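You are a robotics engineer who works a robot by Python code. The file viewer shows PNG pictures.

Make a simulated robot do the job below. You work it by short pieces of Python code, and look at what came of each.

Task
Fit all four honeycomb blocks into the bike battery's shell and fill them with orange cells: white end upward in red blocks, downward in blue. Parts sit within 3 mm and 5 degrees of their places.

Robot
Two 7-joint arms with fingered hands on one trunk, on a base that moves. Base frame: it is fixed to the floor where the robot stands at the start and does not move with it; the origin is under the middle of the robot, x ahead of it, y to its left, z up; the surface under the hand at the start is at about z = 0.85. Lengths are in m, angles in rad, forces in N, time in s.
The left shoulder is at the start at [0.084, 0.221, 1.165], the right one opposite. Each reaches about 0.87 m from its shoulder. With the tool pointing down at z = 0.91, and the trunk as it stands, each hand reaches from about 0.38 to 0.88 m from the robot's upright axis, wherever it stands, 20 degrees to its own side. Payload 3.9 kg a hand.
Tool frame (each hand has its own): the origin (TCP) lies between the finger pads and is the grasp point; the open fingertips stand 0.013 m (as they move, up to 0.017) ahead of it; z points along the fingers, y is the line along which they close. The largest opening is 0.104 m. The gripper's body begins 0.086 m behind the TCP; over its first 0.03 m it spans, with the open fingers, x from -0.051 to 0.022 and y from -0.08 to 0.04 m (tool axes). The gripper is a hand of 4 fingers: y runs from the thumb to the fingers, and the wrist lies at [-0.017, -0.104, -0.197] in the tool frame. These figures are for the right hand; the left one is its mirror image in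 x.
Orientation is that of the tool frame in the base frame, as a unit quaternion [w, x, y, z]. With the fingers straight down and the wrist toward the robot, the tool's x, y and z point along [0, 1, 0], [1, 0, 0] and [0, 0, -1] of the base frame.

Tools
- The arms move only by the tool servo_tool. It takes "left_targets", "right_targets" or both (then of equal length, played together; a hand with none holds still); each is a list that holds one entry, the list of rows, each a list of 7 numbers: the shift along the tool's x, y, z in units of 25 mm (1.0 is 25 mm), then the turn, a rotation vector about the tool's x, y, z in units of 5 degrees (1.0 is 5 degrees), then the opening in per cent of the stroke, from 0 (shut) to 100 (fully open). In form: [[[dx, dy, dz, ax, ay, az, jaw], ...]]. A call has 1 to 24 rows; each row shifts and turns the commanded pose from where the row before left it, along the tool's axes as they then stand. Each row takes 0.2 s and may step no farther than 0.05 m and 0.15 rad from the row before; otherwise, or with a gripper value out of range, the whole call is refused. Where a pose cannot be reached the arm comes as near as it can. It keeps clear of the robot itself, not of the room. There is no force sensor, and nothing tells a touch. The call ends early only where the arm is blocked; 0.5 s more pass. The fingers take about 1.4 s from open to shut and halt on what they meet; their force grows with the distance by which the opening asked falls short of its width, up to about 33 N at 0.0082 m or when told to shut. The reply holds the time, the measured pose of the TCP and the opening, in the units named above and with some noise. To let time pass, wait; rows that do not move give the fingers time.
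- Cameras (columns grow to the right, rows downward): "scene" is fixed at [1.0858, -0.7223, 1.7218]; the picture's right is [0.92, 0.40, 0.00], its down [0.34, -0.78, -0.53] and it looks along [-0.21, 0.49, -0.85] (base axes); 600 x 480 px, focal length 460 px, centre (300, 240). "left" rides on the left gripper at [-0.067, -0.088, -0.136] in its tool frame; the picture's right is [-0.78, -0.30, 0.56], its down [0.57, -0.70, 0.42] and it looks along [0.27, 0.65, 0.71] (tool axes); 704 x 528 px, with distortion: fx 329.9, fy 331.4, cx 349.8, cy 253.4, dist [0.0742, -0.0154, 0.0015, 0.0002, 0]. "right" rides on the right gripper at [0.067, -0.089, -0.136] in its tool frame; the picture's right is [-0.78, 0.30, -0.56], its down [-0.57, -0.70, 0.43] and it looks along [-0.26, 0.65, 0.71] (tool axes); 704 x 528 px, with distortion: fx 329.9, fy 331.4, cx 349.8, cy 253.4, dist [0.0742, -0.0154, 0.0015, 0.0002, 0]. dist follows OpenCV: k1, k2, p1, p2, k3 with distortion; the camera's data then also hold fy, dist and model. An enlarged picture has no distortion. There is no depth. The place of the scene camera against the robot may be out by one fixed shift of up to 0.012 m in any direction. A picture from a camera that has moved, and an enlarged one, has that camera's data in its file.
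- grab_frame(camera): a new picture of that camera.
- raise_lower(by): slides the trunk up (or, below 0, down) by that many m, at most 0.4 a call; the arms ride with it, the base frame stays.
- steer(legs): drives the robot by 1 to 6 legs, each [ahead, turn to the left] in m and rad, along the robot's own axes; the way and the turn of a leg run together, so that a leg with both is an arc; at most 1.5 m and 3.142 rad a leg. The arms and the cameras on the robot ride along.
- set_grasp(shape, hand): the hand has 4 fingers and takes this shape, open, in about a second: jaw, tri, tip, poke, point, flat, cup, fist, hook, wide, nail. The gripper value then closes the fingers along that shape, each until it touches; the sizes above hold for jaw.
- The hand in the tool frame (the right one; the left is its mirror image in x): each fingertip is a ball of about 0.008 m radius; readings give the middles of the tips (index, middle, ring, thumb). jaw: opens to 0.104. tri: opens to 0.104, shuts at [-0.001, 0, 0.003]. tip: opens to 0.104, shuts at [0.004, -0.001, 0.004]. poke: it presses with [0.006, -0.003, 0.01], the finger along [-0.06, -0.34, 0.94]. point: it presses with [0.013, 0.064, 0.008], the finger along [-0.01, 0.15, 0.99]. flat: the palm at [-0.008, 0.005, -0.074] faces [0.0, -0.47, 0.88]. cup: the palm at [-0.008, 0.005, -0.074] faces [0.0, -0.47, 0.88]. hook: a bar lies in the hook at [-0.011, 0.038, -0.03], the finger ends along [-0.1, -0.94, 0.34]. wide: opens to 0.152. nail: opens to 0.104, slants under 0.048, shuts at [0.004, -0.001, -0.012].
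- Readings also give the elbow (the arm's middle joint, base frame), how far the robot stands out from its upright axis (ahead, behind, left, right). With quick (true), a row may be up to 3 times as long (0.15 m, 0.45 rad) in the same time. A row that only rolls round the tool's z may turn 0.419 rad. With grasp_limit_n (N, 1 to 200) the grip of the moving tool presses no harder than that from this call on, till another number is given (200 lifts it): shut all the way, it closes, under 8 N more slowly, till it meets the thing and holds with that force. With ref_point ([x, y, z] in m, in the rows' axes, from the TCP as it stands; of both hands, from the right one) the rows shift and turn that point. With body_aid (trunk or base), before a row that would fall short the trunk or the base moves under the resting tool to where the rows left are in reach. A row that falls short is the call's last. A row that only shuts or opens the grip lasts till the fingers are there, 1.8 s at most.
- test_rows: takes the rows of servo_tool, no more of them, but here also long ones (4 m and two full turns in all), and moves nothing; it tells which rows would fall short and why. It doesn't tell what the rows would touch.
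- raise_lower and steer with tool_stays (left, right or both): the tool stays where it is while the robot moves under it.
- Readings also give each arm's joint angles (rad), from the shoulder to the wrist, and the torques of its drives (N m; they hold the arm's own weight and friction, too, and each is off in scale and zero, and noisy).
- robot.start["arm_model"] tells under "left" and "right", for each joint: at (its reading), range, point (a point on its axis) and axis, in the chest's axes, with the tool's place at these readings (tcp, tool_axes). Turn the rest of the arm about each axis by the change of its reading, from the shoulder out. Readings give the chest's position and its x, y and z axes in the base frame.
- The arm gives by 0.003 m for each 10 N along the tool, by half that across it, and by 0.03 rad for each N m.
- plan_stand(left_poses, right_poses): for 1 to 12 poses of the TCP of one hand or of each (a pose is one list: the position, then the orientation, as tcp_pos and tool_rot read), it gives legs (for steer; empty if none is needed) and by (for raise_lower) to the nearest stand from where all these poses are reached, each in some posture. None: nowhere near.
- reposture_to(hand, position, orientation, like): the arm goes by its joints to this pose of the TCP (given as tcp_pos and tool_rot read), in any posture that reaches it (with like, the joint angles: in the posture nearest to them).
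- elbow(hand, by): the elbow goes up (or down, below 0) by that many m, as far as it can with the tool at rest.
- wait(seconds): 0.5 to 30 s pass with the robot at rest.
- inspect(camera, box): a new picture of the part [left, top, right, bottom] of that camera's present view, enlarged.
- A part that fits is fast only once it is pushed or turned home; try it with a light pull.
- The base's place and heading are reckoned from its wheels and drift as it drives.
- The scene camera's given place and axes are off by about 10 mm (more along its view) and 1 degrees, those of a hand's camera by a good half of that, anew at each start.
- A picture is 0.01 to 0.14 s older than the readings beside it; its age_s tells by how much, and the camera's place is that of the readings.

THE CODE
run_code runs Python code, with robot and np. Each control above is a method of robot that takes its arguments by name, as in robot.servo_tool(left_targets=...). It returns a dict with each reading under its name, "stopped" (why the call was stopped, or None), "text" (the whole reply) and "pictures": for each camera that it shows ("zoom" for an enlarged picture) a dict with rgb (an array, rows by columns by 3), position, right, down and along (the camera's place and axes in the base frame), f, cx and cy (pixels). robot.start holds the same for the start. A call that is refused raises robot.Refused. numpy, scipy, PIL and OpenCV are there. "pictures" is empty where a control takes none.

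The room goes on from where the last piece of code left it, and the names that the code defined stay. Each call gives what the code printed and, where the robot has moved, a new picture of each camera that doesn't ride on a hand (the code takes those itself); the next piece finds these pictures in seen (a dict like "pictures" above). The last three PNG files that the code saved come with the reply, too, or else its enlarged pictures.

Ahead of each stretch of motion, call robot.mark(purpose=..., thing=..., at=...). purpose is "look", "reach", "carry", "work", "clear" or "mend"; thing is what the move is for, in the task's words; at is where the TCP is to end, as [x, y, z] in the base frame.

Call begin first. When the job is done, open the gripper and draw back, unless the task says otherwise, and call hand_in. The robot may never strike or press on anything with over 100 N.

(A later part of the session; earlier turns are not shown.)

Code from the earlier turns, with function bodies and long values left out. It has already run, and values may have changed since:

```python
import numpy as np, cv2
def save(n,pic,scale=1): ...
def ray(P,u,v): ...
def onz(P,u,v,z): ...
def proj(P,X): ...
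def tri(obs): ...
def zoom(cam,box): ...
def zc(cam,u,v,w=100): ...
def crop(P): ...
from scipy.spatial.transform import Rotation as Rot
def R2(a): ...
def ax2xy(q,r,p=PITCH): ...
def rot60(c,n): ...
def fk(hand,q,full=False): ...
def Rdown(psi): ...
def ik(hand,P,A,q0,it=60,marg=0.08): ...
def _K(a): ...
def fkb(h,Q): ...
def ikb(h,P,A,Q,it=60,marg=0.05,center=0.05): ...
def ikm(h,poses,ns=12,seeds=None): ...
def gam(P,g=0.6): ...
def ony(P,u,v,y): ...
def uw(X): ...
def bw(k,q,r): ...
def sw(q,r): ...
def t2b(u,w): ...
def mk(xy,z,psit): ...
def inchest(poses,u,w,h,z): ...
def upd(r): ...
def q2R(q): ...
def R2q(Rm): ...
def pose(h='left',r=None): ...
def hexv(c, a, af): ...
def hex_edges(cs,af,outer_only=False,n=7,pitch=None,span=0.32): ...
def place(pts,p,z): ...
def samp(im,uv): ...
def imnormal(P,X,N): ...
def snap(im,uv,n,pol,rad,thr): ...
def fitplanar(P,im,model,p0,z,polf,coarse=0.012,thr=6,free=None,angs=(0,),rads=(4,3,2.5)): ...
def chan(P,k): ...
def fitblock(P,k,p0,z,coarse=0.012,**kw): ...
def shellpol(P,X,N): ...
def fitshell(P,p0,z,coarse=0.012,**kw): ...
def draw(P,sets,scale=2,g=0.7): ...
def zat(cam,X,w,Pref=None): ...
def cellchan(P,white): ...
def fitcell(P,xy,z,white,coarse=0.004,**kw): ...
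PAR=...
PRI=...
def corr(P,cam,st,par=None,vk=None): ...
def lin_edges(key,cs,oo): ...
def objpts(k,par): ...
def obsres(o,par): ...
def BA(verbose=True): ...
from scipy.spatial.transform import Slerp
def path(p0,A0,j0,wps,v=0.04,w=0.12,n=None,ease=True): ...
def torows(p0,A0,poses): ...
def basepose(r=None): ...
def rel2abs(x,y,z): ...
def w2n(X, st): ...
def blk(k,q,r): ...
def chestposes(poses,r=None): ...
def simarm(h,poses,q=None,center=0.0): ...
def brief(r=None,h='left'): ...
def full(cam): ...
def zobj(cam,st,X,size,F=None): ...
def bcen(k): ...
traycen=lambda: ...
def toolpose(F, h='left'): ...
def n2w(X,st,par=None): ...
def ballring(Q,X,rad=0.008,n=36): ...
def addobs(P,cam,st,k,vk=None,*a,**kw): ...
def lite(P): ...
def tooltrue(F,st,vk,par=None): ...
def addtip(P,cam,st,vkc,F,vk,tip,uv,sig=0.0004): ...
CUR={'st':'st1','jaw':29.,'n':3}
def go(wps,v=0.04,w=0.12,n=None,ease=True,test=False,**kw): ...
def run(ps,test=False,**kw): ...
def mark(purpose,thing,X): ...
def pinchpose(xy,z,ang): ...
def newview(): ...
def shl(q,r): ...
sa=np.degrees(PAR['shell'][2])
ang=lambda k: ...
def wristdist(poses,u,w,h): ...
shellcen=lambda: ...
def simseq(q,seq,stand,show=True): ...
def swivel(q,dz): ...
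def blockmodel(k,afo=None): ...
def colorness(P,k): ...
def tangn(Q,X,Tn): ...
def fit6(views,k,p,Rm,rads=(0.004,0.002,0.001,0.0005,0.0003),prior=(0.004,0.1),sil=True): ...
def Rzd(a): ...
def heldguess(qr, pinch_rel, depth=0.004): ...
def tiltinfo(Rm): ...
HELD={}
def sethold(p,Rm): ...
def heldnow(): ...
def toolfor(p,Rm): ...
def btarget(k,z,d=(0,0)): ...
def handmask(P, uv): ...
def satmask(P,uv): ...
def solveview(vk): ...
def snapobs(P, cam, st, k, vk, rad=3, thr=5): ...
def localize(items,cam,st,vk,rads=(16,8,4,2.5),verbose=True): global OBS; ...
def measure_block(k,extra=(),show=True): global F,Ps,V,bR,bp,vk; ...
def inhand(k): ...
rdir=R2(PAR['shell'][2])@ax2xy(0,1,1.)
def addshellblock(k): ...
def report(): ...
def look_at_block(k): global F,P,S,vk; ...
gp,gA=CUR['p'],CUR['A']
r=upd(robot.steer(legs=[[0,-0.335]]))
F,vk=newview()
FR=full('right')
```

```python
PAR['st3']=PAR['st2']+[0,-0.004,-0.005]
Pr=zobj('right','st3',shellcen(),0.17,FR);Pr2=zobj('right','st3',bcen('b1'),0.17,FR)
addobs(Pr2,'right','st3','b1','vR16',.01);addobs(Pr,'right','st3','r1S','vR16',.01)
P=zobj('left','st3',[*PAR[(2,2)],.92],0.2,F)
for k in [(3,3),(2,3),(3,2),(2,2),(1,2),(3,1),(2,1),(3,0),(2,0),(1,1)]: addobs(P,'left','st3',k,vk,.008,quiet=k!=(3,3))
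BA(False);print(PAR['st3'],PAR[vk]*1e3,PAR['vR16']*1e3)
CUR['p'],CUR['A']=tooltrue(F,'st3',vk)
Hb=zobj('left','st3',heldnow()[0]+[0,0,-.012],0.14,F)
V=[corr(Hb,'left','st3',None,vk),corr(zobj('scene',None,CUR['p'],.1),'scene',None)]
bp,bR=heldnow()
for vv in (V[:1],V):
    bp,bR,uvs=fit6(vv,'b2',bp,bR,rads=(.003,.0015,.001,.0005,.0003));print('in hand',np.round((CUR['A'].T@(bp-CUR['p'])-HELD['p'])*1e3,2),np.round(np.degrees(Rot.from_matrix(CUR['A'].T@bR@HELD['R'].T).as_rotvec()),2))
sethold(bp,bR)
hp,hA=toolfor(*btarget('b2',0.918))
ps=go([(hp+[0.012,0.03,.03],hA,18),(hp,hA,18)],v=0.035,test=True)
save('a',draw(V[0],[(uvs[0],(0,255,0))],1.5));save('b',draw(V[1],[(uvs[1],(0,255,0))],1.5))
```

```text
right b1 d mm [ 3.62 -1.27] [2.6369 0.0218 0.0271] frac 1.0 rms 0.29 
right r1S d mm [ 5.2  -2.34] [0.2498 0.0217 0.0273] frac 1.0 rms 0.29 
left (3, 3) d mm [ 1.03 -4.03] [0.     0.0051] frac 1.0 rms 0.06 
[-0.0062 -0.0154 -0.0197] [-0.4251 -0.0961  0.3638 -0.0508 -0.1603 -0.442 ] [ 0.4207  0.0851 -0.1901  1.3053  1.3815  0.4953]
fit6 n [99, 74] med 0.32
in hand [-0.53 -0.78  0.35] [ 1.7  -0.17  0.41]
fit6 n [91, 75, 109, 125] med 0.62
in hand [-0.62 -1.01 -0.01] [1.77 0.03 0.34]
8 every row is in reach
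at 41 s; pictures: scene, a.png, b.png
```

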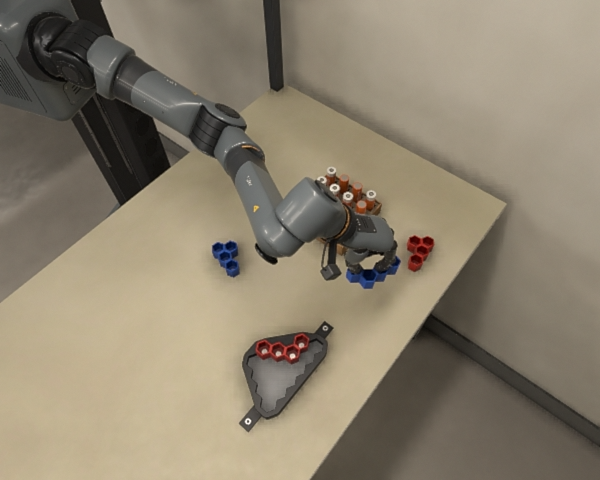

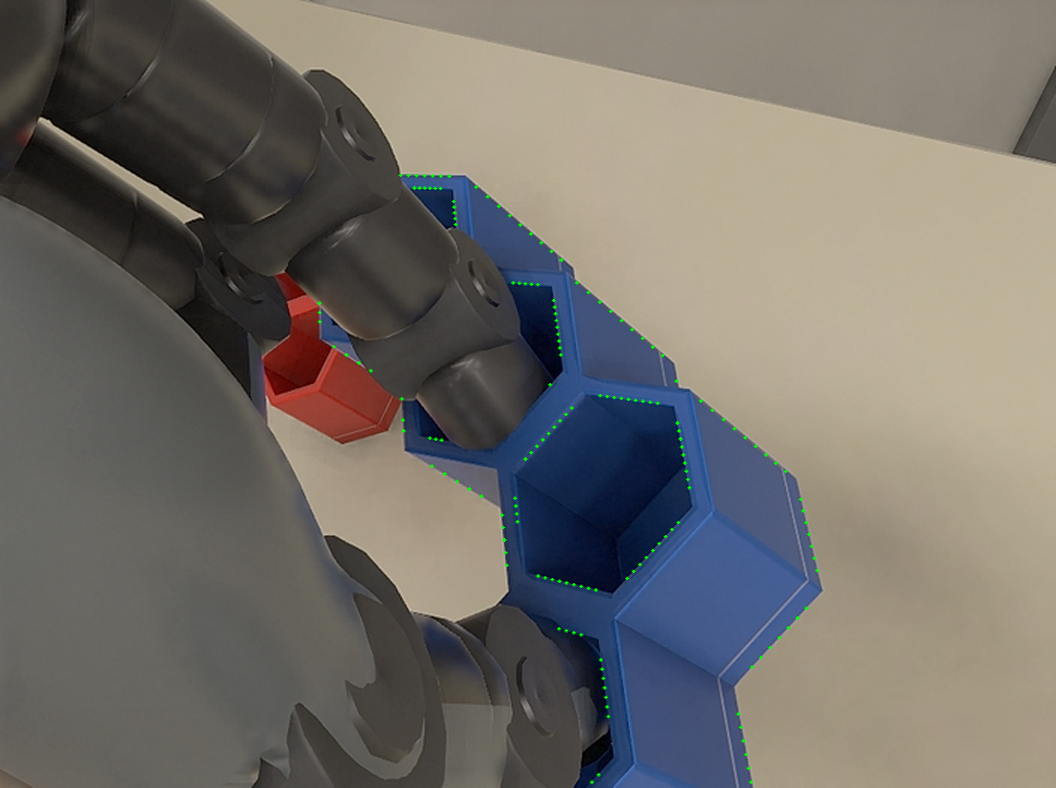

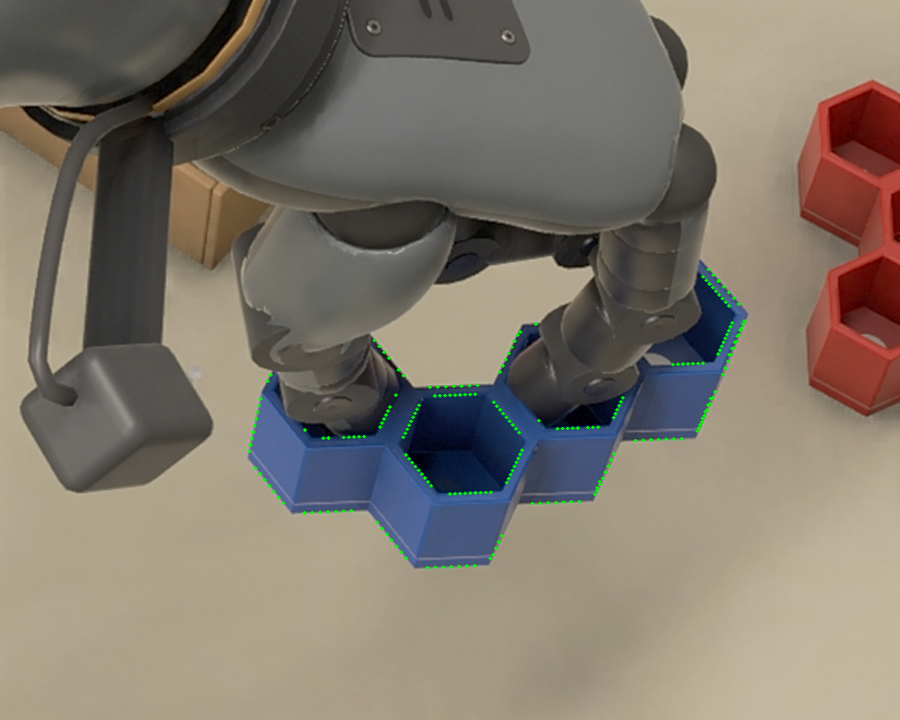

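```python
hp,hA=toolfor(*btarget('b2',0.917,-rdir*.003))
go([(hp+[0.012,0.03,.03],hA,18),(hp,hA,18)],v=0.035);brief()
measure_block('b2',['r1S']);save('c',gam(F),1.5)
```

```text
t 44.2 left [ 0.9821 -0.461   0.9151] psi 58.69 zaxis [ 0.0284  0.0273 -0.9992] w 0.0201 tips [-0.0083, 0.0152, 0.0039] [-0.0005, -0.0187, 0.003] 
  q [0.632, 1.028, 0.04, 0.653, 0.133, -1.84, 1.829] elbow uw [ 0.7079 -0.1407  1.0678] tau [16.24, 12.52, 3.16, 3.89, -2.28, -0.08, 0.04] chest [0.1782, -0.1191, 1.1598]
vL17 [-1.29 -0.59  0.22  0.59  1.14 -6.76] +- [0.35 0.27 0.24 1.54 1.8  0.88] [('shell', 47, 0.59), ('r1S', 60, 0.36)]
true-cmd [-1.2   0.5  -0.26] [ -0.3   0.2 -11. ]
fit6 n [90, 78] med 0.34
 err mm [ 1.02 -1.59 32.19] rot deg [-0.4  -0.08 -0.35]
fit6 n [91, 78, 92, 93] med 0.58
 err mm [ 1.02 -1.44 32.03] rot deg [-0.39 -0.11 -0.3 ]
at 44 s; pictures: scene, a.png, b.png, c.png
```

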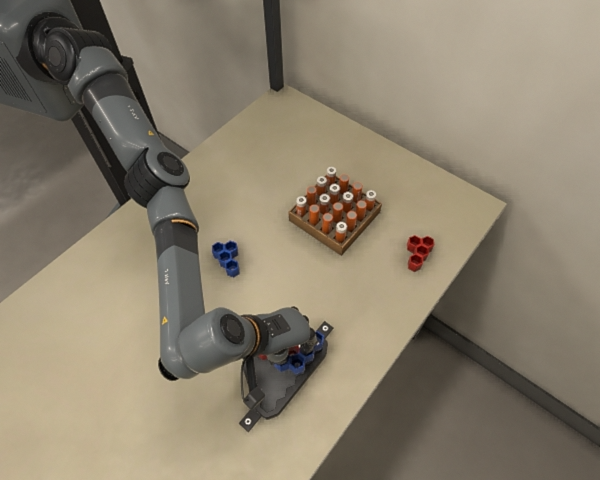

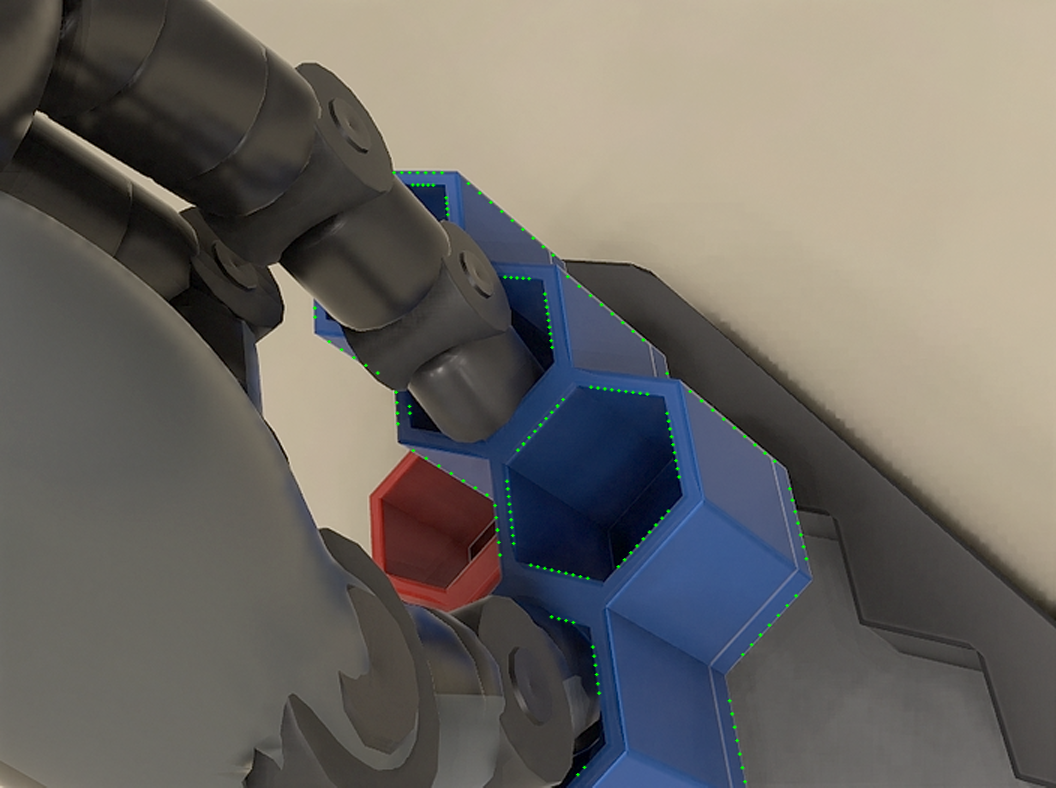

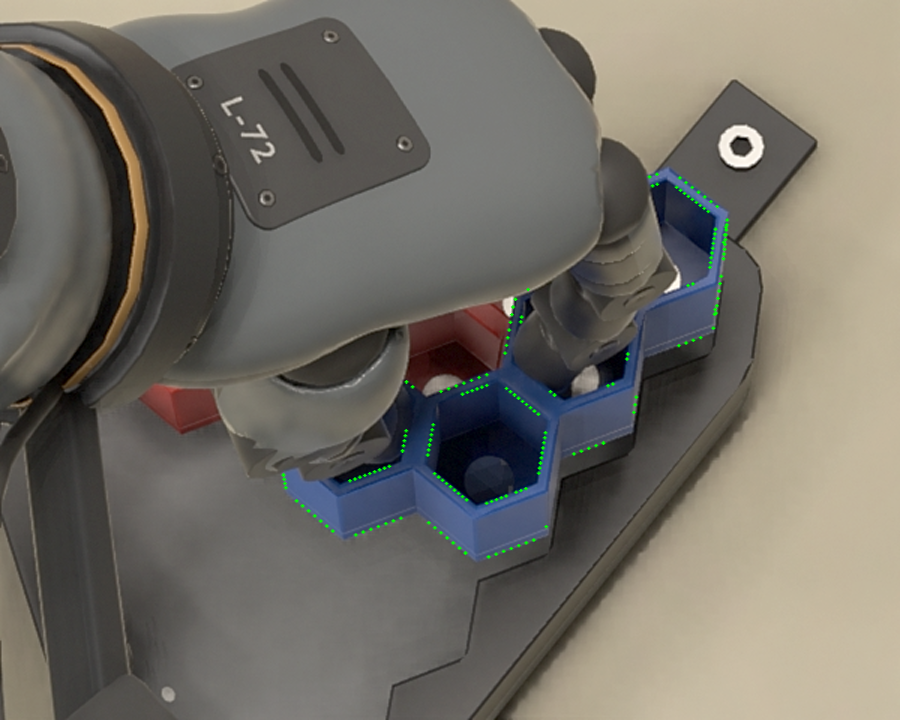

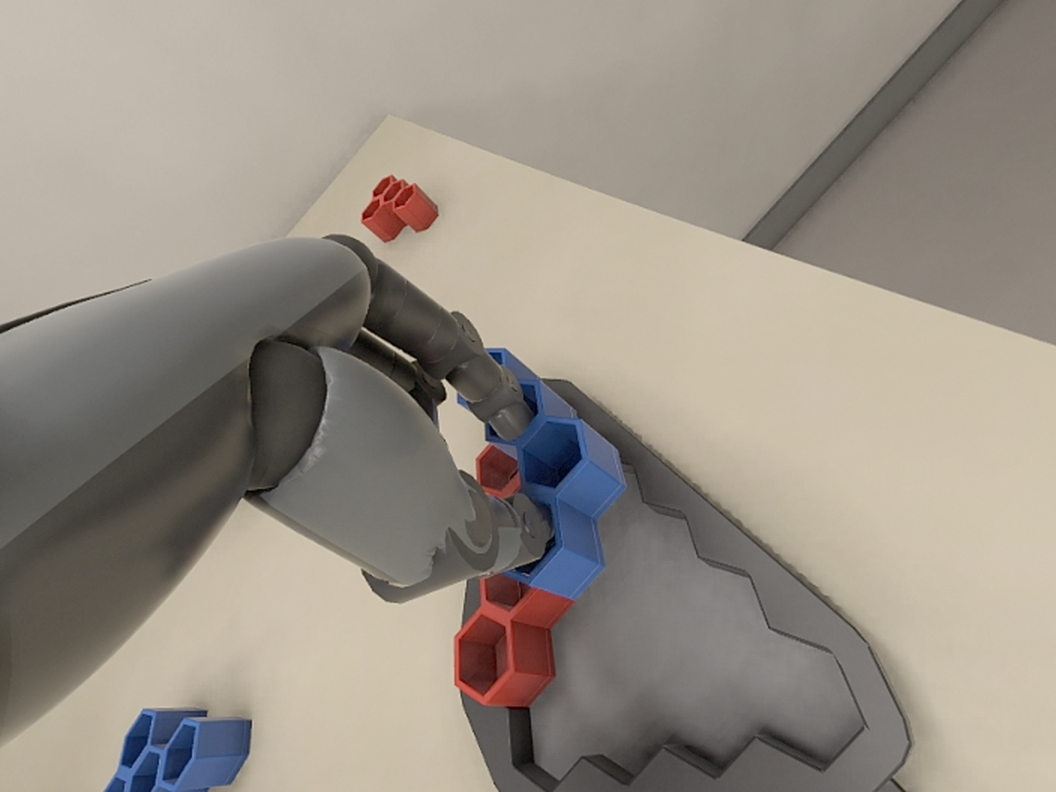

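```python
run([(*toolfor(*btarget('b2',0.909,-rdir*.0018)),18),(*toolfor(*btarget('b2',0.9035,-rdir*.0005)),18),(*toolfor(*btarget('b2',0.901)),18)]);brief()
measure_block('b2',['r1S'])
```

```text
t 45.3 left [ 0.9806 -0.4593  0.9002] psi 59.26 zaxis [ 0.0202  0.0359 -0.9991] w 0.0203 tips [-0.0083, 0.0152, 0.0039] [-0.0003, -0.0198, 0.003] 
  q [0.635, 1.012, 0.03, 0.618, 0.131, -1.817, 1.843] elbow uw [ 0.7063 -0.141   1.0679] tau [16.49, 12.77, 3.07, 3.8, -2.14, -0.14, 0.03] chest [0.1783, -0.119, 1.1598]
vL18 [-2.53 -1.03 -0.74  0.42  0.75 -7.1 ] +- [0.27 0.23 0.23 1.48 1.49 0.81] [('shell', 49, 0.55), ('r1S', 61, 0.34)]
true-cmd [-0.27  0.08  0.62] [1.7 1.9 3.5]
fit6 n [89, 76] med 0.41
 err mm [-0.37 -0.21 17.51] rot deg [-0.2   0.32 -0.19]
fit6 n [91, 76, 83, 107] med 0.68
 err mm [-0.35  0.03 17.24] rot deg [-0.17  0.21 -0.18]
at 45 s; pictures: scene, a.png, b.png
```

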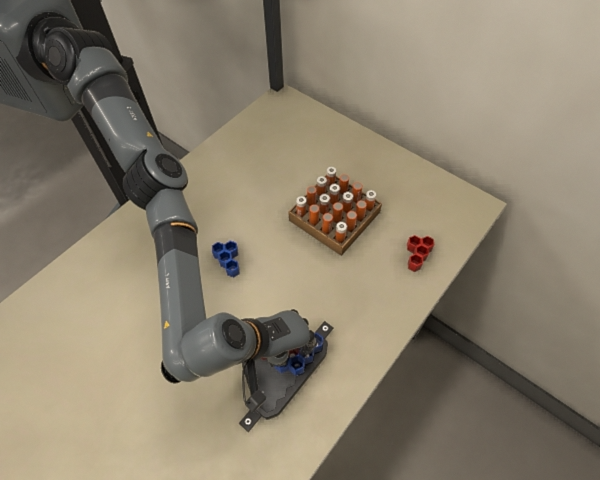

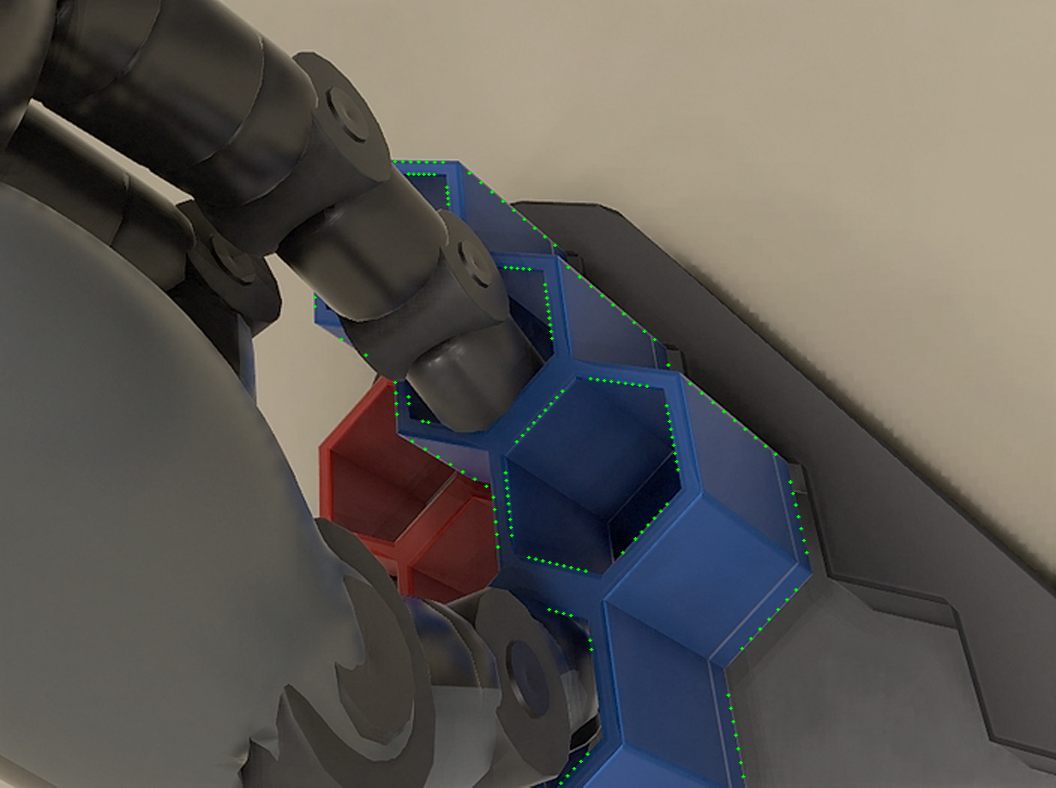

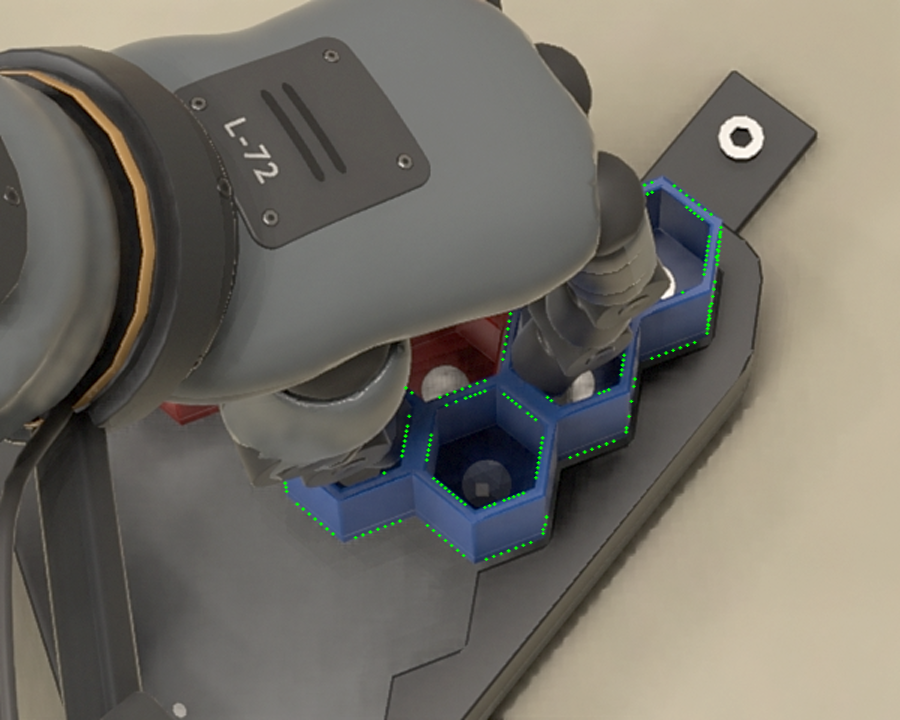

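```python
run([(*toolfor(*btarget('b2',z)),18) for z in (0.899,0.8965,0.893)]);brief()
measure_block('b2',['r1S'])
```

```text
t 46.4 left [ 0.9824 -0.4602  0.8923] psi 59.26 zaxis [ 0.0276  0.0401 -0.9988] w 0.0175 tips [-0.0083, 0.0152, 0.0039] [-0.0003, -0.0198, 0.003] 
  q [0.644, 1.002, 0.014, 0.588, 0.127, -1.792, 1.855] elbow uw [ 0.7055 -0.1458  1.0702] tau [16.32, 12.28, 2.86, 4.33, -2.1, -0.03, 0.03] chest [0.1785, -0.1193, 1.1597]
vL19 [-1.29 -1.25 -0.61  0.12  2.08 -8.03] +- [0.39 0.22 0.25 1.45 2.35 0.97] [('shell', 40, 0.45), ('r1S', 51, 0.31)]
true-cmd [ 0.59 -0.97 -0.51] [ 1.9 -3.8 -2.9]
fit6 n [81, 64] med 0.41
 err mm [ 0.5  -1.52  9.24] rot deg [ 2.24  0.21 -0.43]
fit6 n [81, 64, 60, 76] med 0.74
 err mm [ 0.51 -1.31  9.03] rot deg [ 2.3  0.1 -0.4]
at 46 s; pictures: scene, a.png, b.png
```

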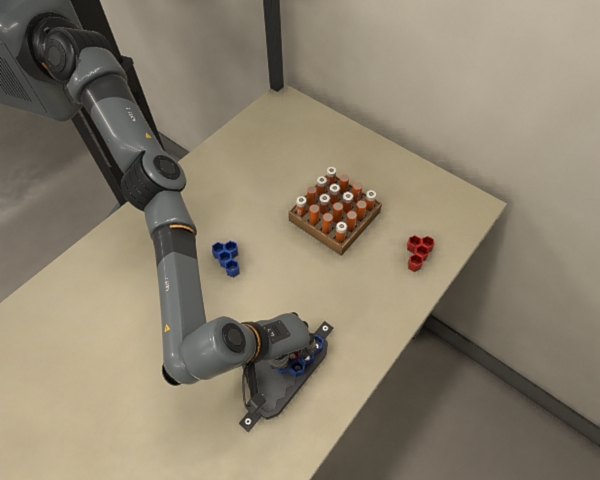

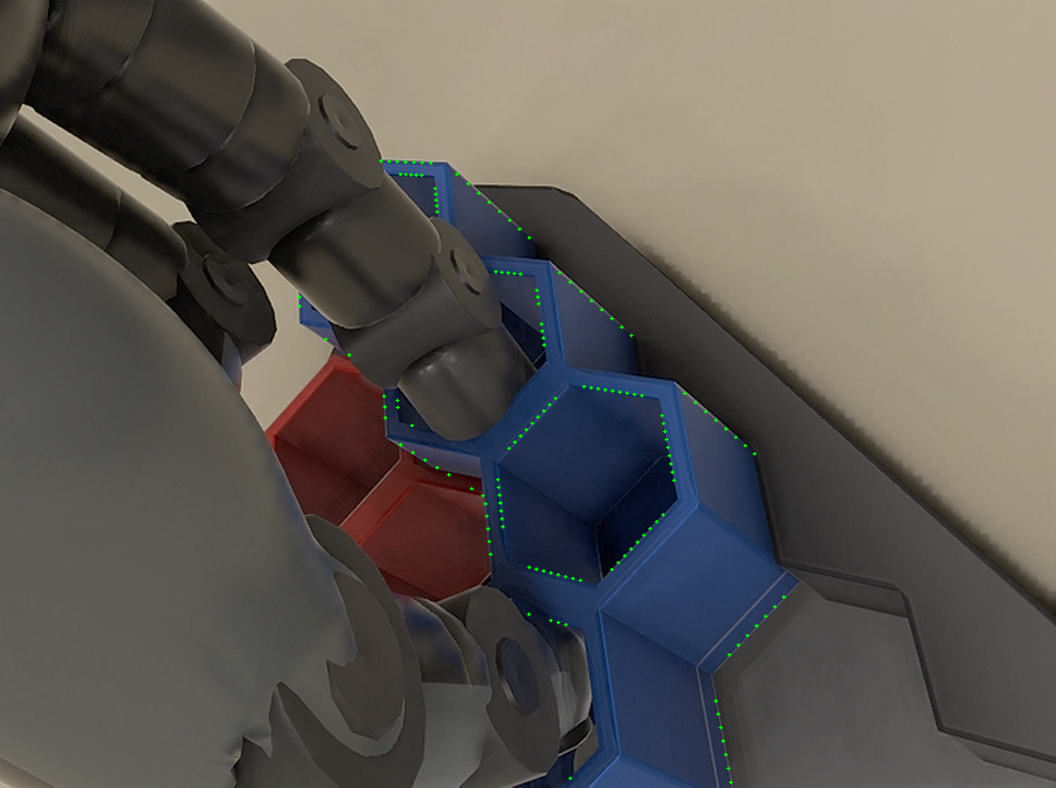

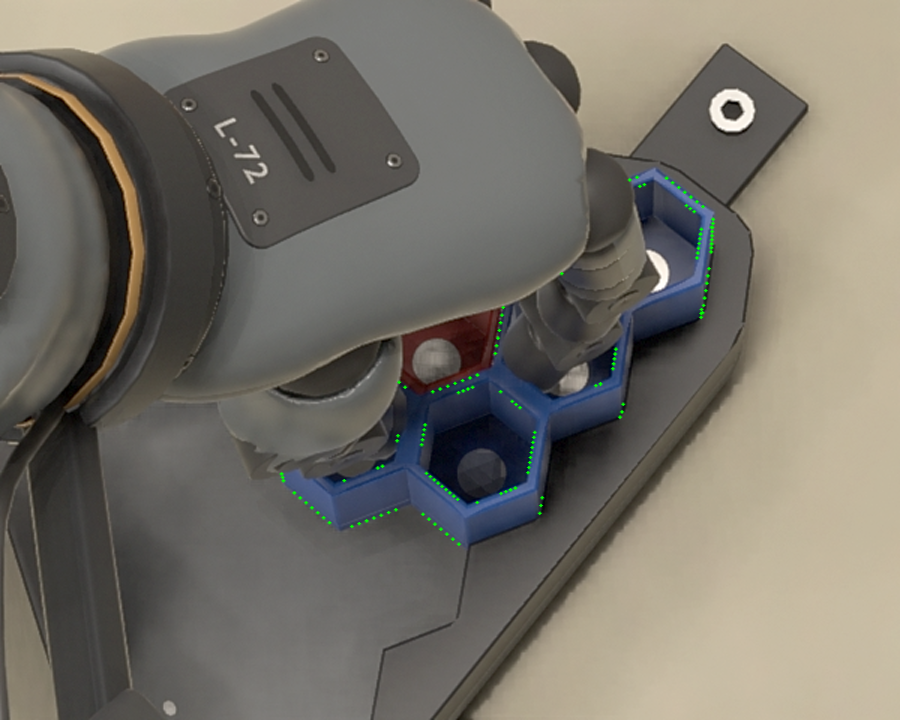

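```python
p1,A1=toolfor(*btarget('b2',0.889));p2,A2=toolfor(*btarget('b2',0.885))
Am=Slerp([0,1],Rot.from_matrix([CUR['A'],A2]))(0.6).as_matrix()
run([(p1,Am,18),(p2,Am,18)]);brief()
mark('clear','blue honeycomb block',p2+[0,0,.05])
run([(p2,Am,25.5)]);brief()
run([(p2+[0,0,.005],Am,25.5),(p2+[0,0,.015],Am,25.5),(p2+[0.003,0.004,.035],Rdown(55),25.5),(p2+[0.01,0.02,.05],Rdown(49),25.5)]);brief()
S=zobj('scene',None,shellcen(),.1);save('a',gam(S),1.5);save('b',gam(zobj('right','st3',shellcen(),.15)),1.5)
```

```text
t 47.3 left [ 0.9806 -0.4605  0.8858] psi 59.74 zaxis [ 0.0245  0.0141 -0.9996] w 0.02 tips [-0.0087, 0.0147, 0.0039] [0.0007, -0.0196, 0.0014] 
  q [0.613, 0.997, 0.047, 0.614, 0.138, -1.785, 1.871] elbow uw [ 0.7019 -0.1413  1.0621] tau [16.53, 12.76, 2.8, 4.23, -2.38, -0.11, 0.12] chest [0.178, -0.1194, 1.1598]
t 48.6 left [ 0.981  -0.46    0.8862] psi 59.74 zaxis [ 0.0251  0.016  -0.9996] w 0.0247 tips [-0.0076, 0.019, 0.0044] [0.0012, -0.0211, 0.0025] 
  q [0.613, 0.997, 0.047, 0.614, 0.138, -1.785, 1.871] elbow uw [ 0.7019 -0.1413  1.0621] tau [16.28, 12.11, 2.9, 4.42, -2.23, -0.07, 0.05] chest [0.1782, -0.1191, 1.1598]
t 50.1 left [ 0.9915 -0.4387  0.9358] psi 50.48 zaxis [ 0.0007  0.0019 -1.    ] w 0.0259 tips [-0.0091, 0.0197, 0.0043] [0.0001, -0.0224, 0.0027] 
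  q [0.429, 1.086, 0.168, 0.897, 0.204, -1.861, 1.689] elbow uw [ 0.7099 -0.0911  1.06  ] tau [14.3, 14.23, 3.75, 3.81, -2.19, 0.04, 0.07] chest [0.1784, -0.1197, 1.1603]
at 50 s; pictures: scene, a.png, b.png
```

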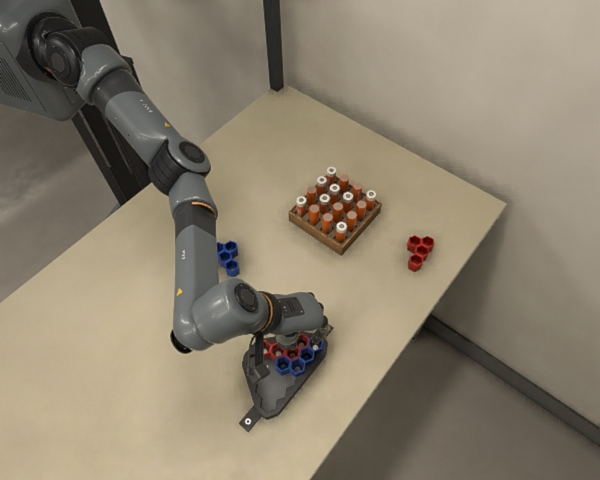

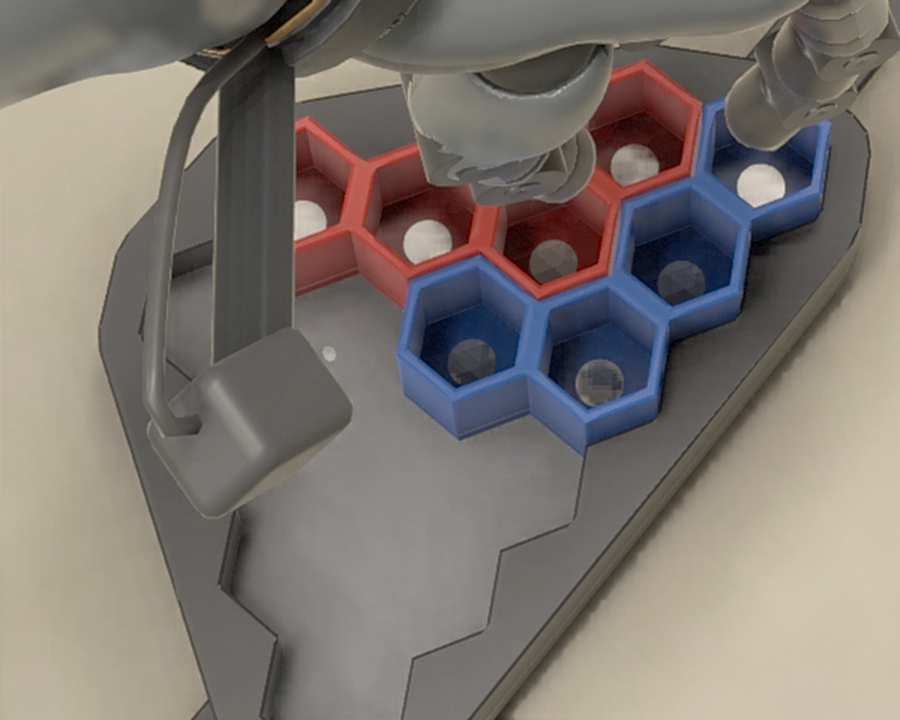

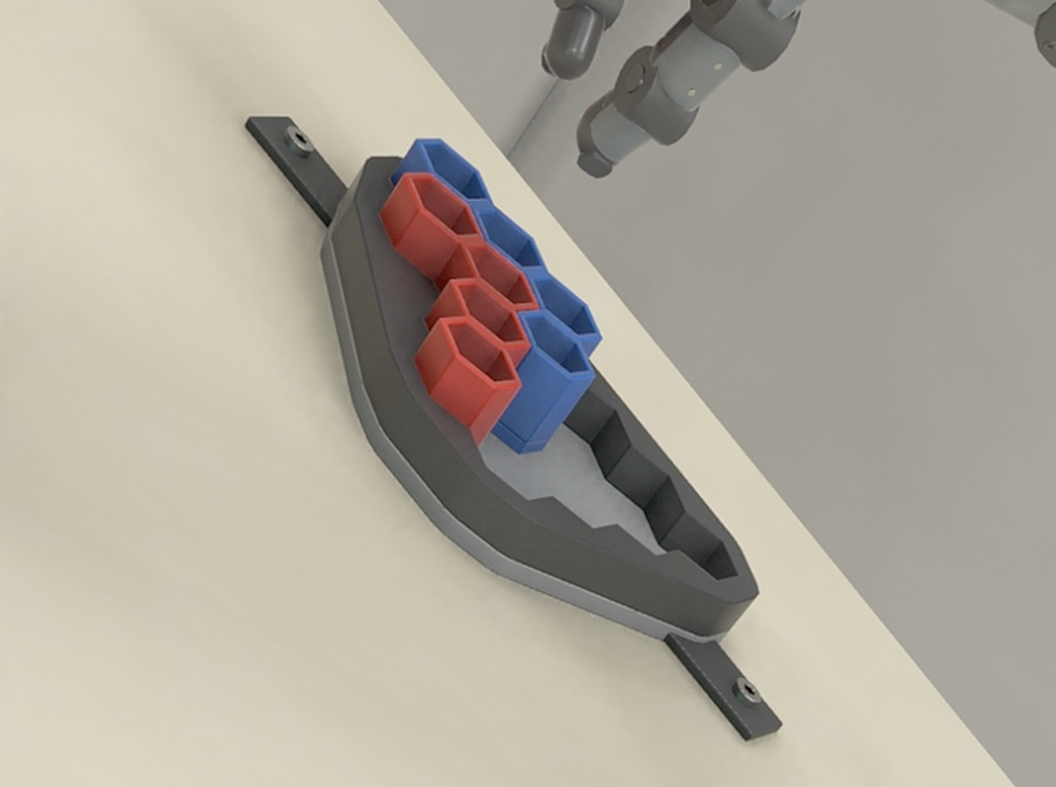

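```python
PINCH=np.array([-0.0045,0.0,0.0038])
def r2grasp():
    a=ang('r2')-90;d=np.array([np.cos(np.radians(a)),np.sin(np.radians(a))])
    return pinchpose(blk('r2',.5,0)-d*0.001,PAR['zb'][0]-0.0042,a)
gp,gA=r2grasp()
mark('reach','red honeycomb block',gp)
ps=go([(gp+[-.02,-.05,.055],Rdown(9),25.5),(gp+[0,0,.02],gA,25.5)],v=0.042,w=0.135,test=True)
run(ps);brief();look_at_block('r2')
addshellblock('b2');S2=zobj('scene',None,shellcen(),.1);addobs(S2,'scene',None,'b2S');print(fitblock(corr(S2,'scene',None),'r1',PAR['r1S'],PAR['zb2'][0],.002)[0][:3]-PAR['r1S'])
```

```text
10 every row is in reach
t 52.5 left [ 1.1273 -0.1171  0.8969] psi 3.81 zaxis [ 0.0015 -0.0014 -1.    ] w 0.0259 tips [-0.0091, 0.0197, 0.0043] [0.0001, -0.0224, 0.0027] 
  q [-0.403, 1.15, 0.963, 0.752, 0.689, -1.035, 0.396] elbow uw [0.671  0.0868 1.072 ] tau [-1.96, 15.47, 4.61, 3.89, -1.68, 0.48, 0.1] chest [0.1782, -0.1184, 1.1602]
scene sees r2 [-0.15 -0.01 -0.59] 0.88
vL20 [ 0.03 -0.65  0.74 -0.18  0.14  0.91] +- [0.23 0.25 0.24 1.35 1.36 1.14] [('r2', 120, 0.56)]
true-cmd [-1.25  2.21 -0.88] [-0.6  3.2  7.2]
scene b2S d mm [0.35 0.02] [-1.841   0.0223  0.027 ] frac 0.89 rms 0.28 
[ 0.     -0.0002 -0.0008]
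at 52 s; pictures: scene, a.png, b.png
```

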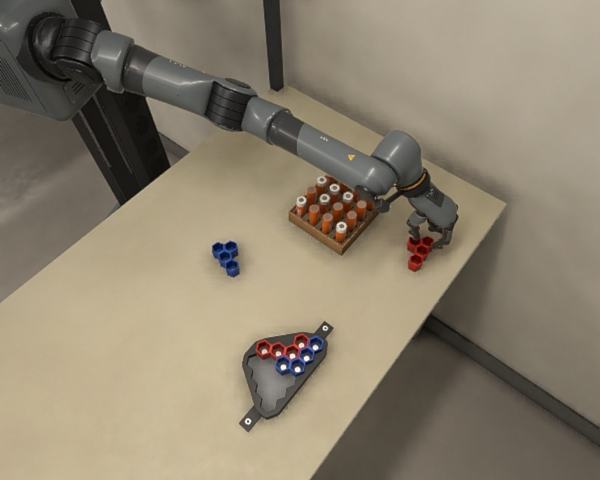

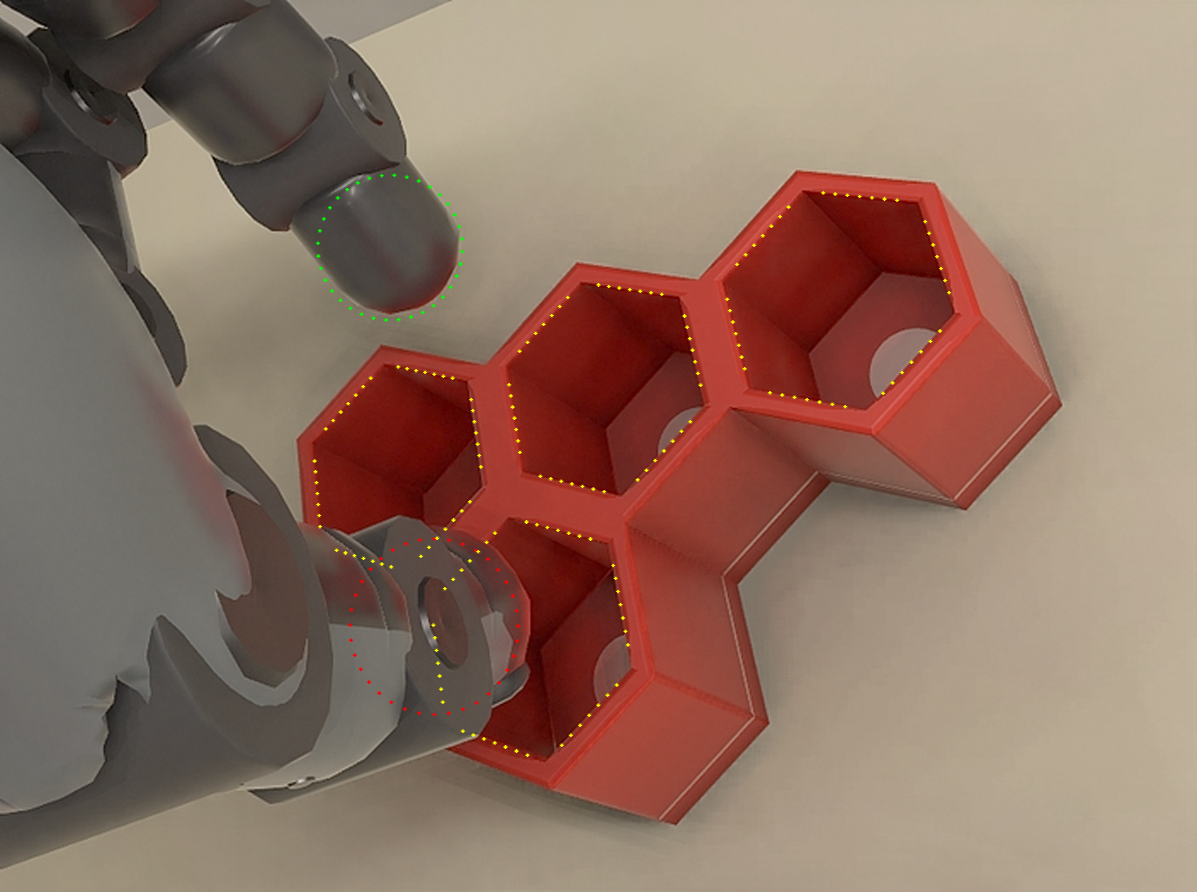

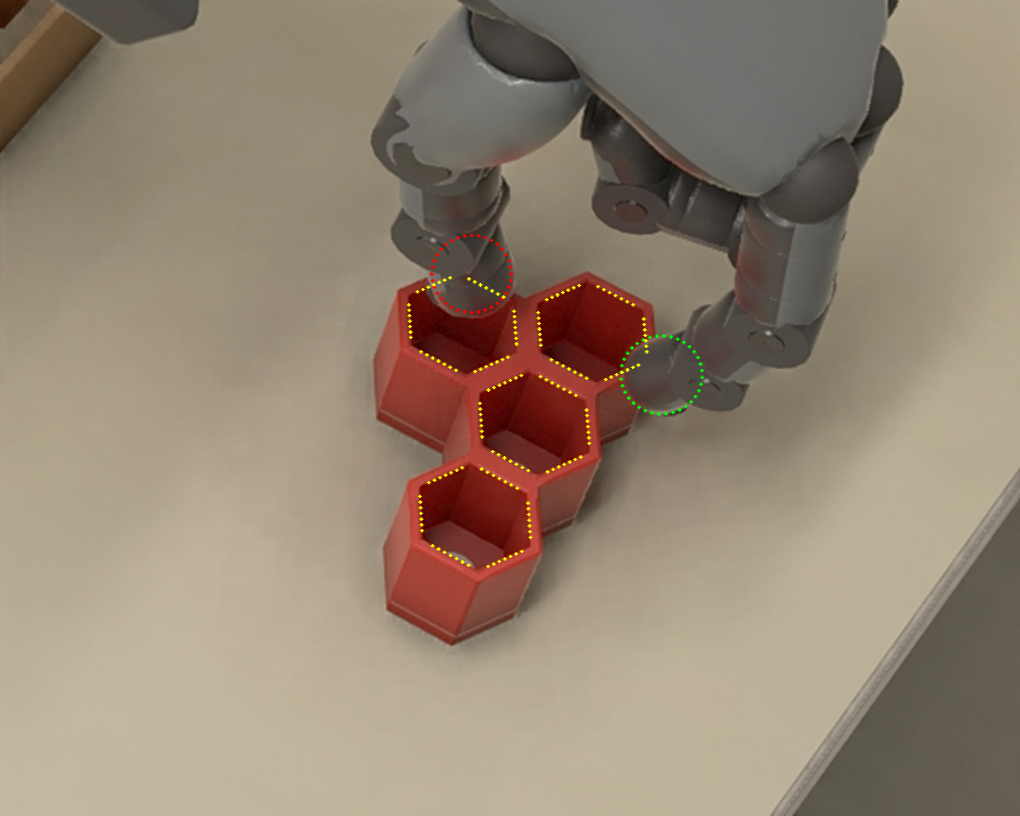

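```python
gp,gA=r2grasp()
run([(gp+[0,0,.012],gA,25.5),(gp+[0,0,.005],gA,25.5),(gp,gA,25.5)]);brief()
sethold(np.array([*PAR['r2'][:2],PAR['zb'][0]]),Rzd(ang('r2')))
p,inf=fitblock(corr(zobj('scene',None,bcen('r2'),.1),'scene',None),'r2',PAR['r2'],PAR['zb'][0],0.004);print((p[:3]-PAR['r2'])*1e3,inf['frac'])
assert inf['frac']>.4 and np.abs(p[:2]-PAR['r2'][:2]).max()<.003
run([(gp,gA,14.5)]);brief();inhand('r2')
mark('carry','red honeycomb block',toolfor(*btarget('r2',0.885))[0])
go([(gp+[0,0,.025],gA,14.5),(gp+[-0.015,-0.04,.07],gA,14.5)],v=0.035);brief();inhand('r2')
save('a',gam(zobj('left','st3',heldnow()[0],0.13)),1.5)
```

```text
t 53.4 left [ 1.1295 -0.1194  0.8769] psi 3.4 zaxis [ 0.  0. -1.] w 0.0259 tips [-0.0091, 0.0197, 0.0043] [0.0001, -0.0224, 0.0027] 
  q [-0.363, 1.148, 0.922, 0.698, 0.691, -0.988, 0.38] elbow uw [0.6745 0.0787 1.0692] tau [-1.41, 15.94, 4.17, 4.43, -1.59, 0.59, 0.08] chest [0.1784, -0.1185, 1.1602]
[-0.1647 -0.0327  0.058 ] 0.8214285714285714
t 54.5 left [ 1.1294 -0.1194  0.8773] psi 3.4 zaxis [ 0.0015 -0.0014 -1.    ] w 0.016 tips [-0.0086, 0.0139, 0.0034] [0.0018, -0.0161, 0.0031] 
  q [-0.365, 1.148, 0.923, 0.7, 0.691, -0.988, 0.382] elbow uw [0.6774 0.0791 1.0682] tau [-1.13, 16.14, 4.01, 4.04, -1.53, 0.54, 0.03] chest [0.1783, -0.1185, 1.1602]
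fit6 n [154, 108] med 0.66
in hand [ 0.22 -0.87 -0.23] [0.07 0.46 4.29] 0.016 [-0.0086, 0.0139, 0.0034] [0.0018, -0.0161, 0.0031]
t 55.8 left [ 1.1152 -0.1605  0.9489] psi 3.49 zaxis [ 0.0043 -0.0013 -1.    ] w 0.016 tips [-0.0086, 0.0139, 0.0034] [0.0012, -0.0169, 0.0028] 
  q [-0.456, 1.155, 0.99, 0.969, 0.665, -1.194, 0.522] elbow uw [0.6684 0.0944 1.0734] tau [0.0, 15.29, 4.79, 3.35, -1.61, 0.54, -0.07] chest [0.1781, -0.1184, 1.1582]
fit6 n [163, 109] med 0.47
in hand [-0.11 -0.79  0.23] [-0.05  1.39  3.21] 0.016 [-0.0086, 0.0139, 0.0034] [0.0012, -0.0169, 0.0028]
at 56 s; pictures: scene, a.png
```

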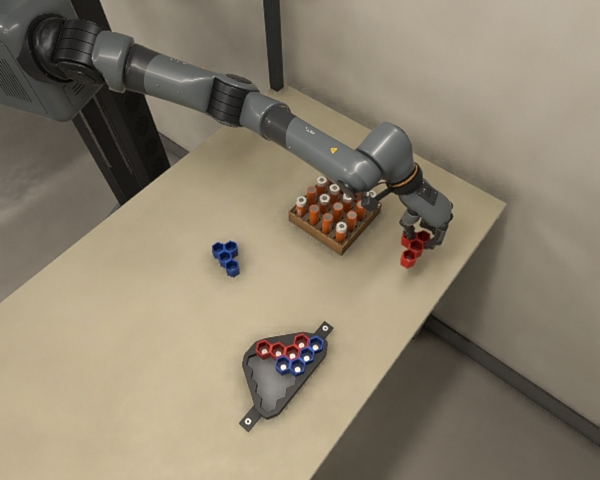

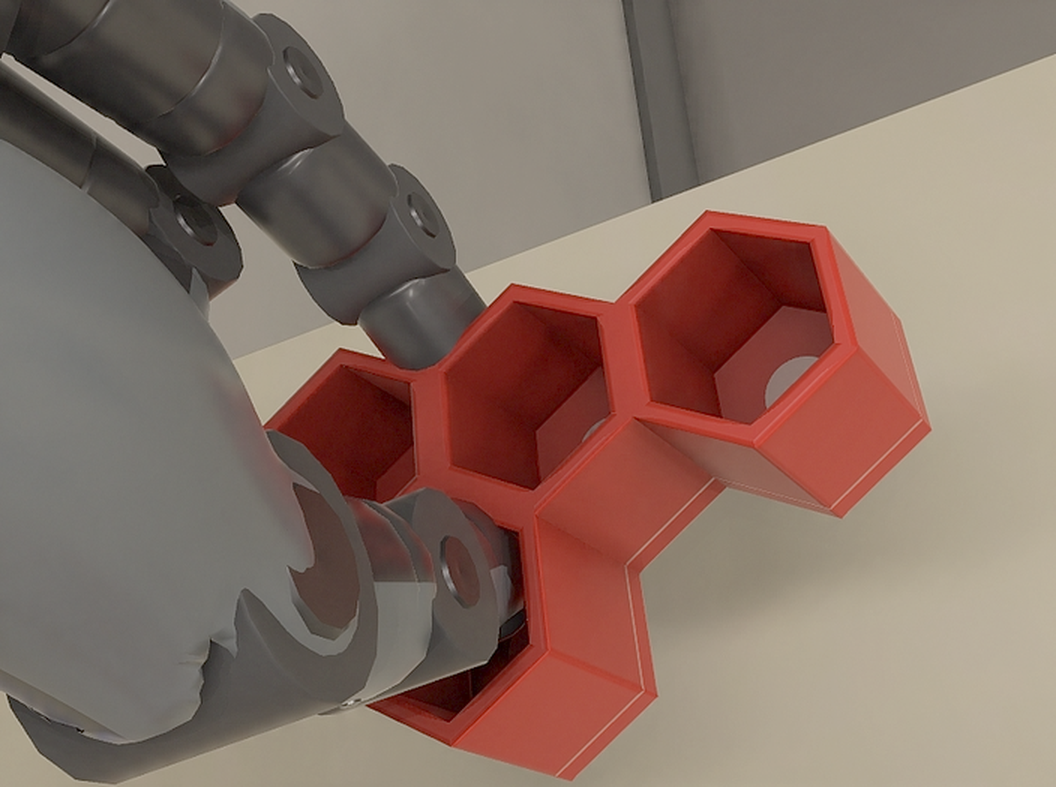

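```python
HELD['R']=Rot.from_rotvec(np.radians([-0.05,1.39,3.21])).as_matrix()@HELD['R'];HELD['p']=HELD['p']+[-0.0001,-0.0008,0.0002]
qdir=R2(PAR['shell'][2])@np.array([1.,0])
hp,hA=toolfor(*btarget('r2',0.917,-qdir*.002))
go([(hp+[0.018,0.045,.028],hA,14.5),(hp,hA,14.5)],v=0.042);brief()
measure_block('r2',['r1S','b2S']);save('c',gam(F),1.5)
```

```text
t 58.5 left [ 0.9802 -0.5062  0.9171] psi 1.78 zaxis [ 0.0004 -0.0283 -0.9996] w 0.0187 tips [-0.0083, 0.0145, 0.0044] [0.0001, -0.0167, 0.0019] 
  q [0.154, 1.087, 0.229, 1.23, 0.405, -1.452, 1.161] elbow uw [ 0.7002 -0.0332  1.0389] tau [12.02, 13.53, 5.82, 4.3, -1.93, 0.32, 0.03] chest [0.178, -0.1187, 1.1602]
vL21 [-0.32 -0.89 -0.18  0.53  0.64 -2.78] +- [0.29 0.25 0.22 1.35 1.5  0.71] [('shell', 48, 0.21), ('r1S', 88, 0.34)]
true-cmd [-1.56  1.3   2.64] [-0.7  2.  -2.1]
fit6 n [166, 108] med 0.68
 err mm [-1.45 -1.31 35.48] rot deg [1.58 0.78 1.51]
fit6 n [166, 105, 134, 68] med 1.09
 err mm [-1.23 -1.17 35.09] rot deg [1.39 0.74 1.45]
at 59 s; pictures: scene, a.png, b.png, c.png
```

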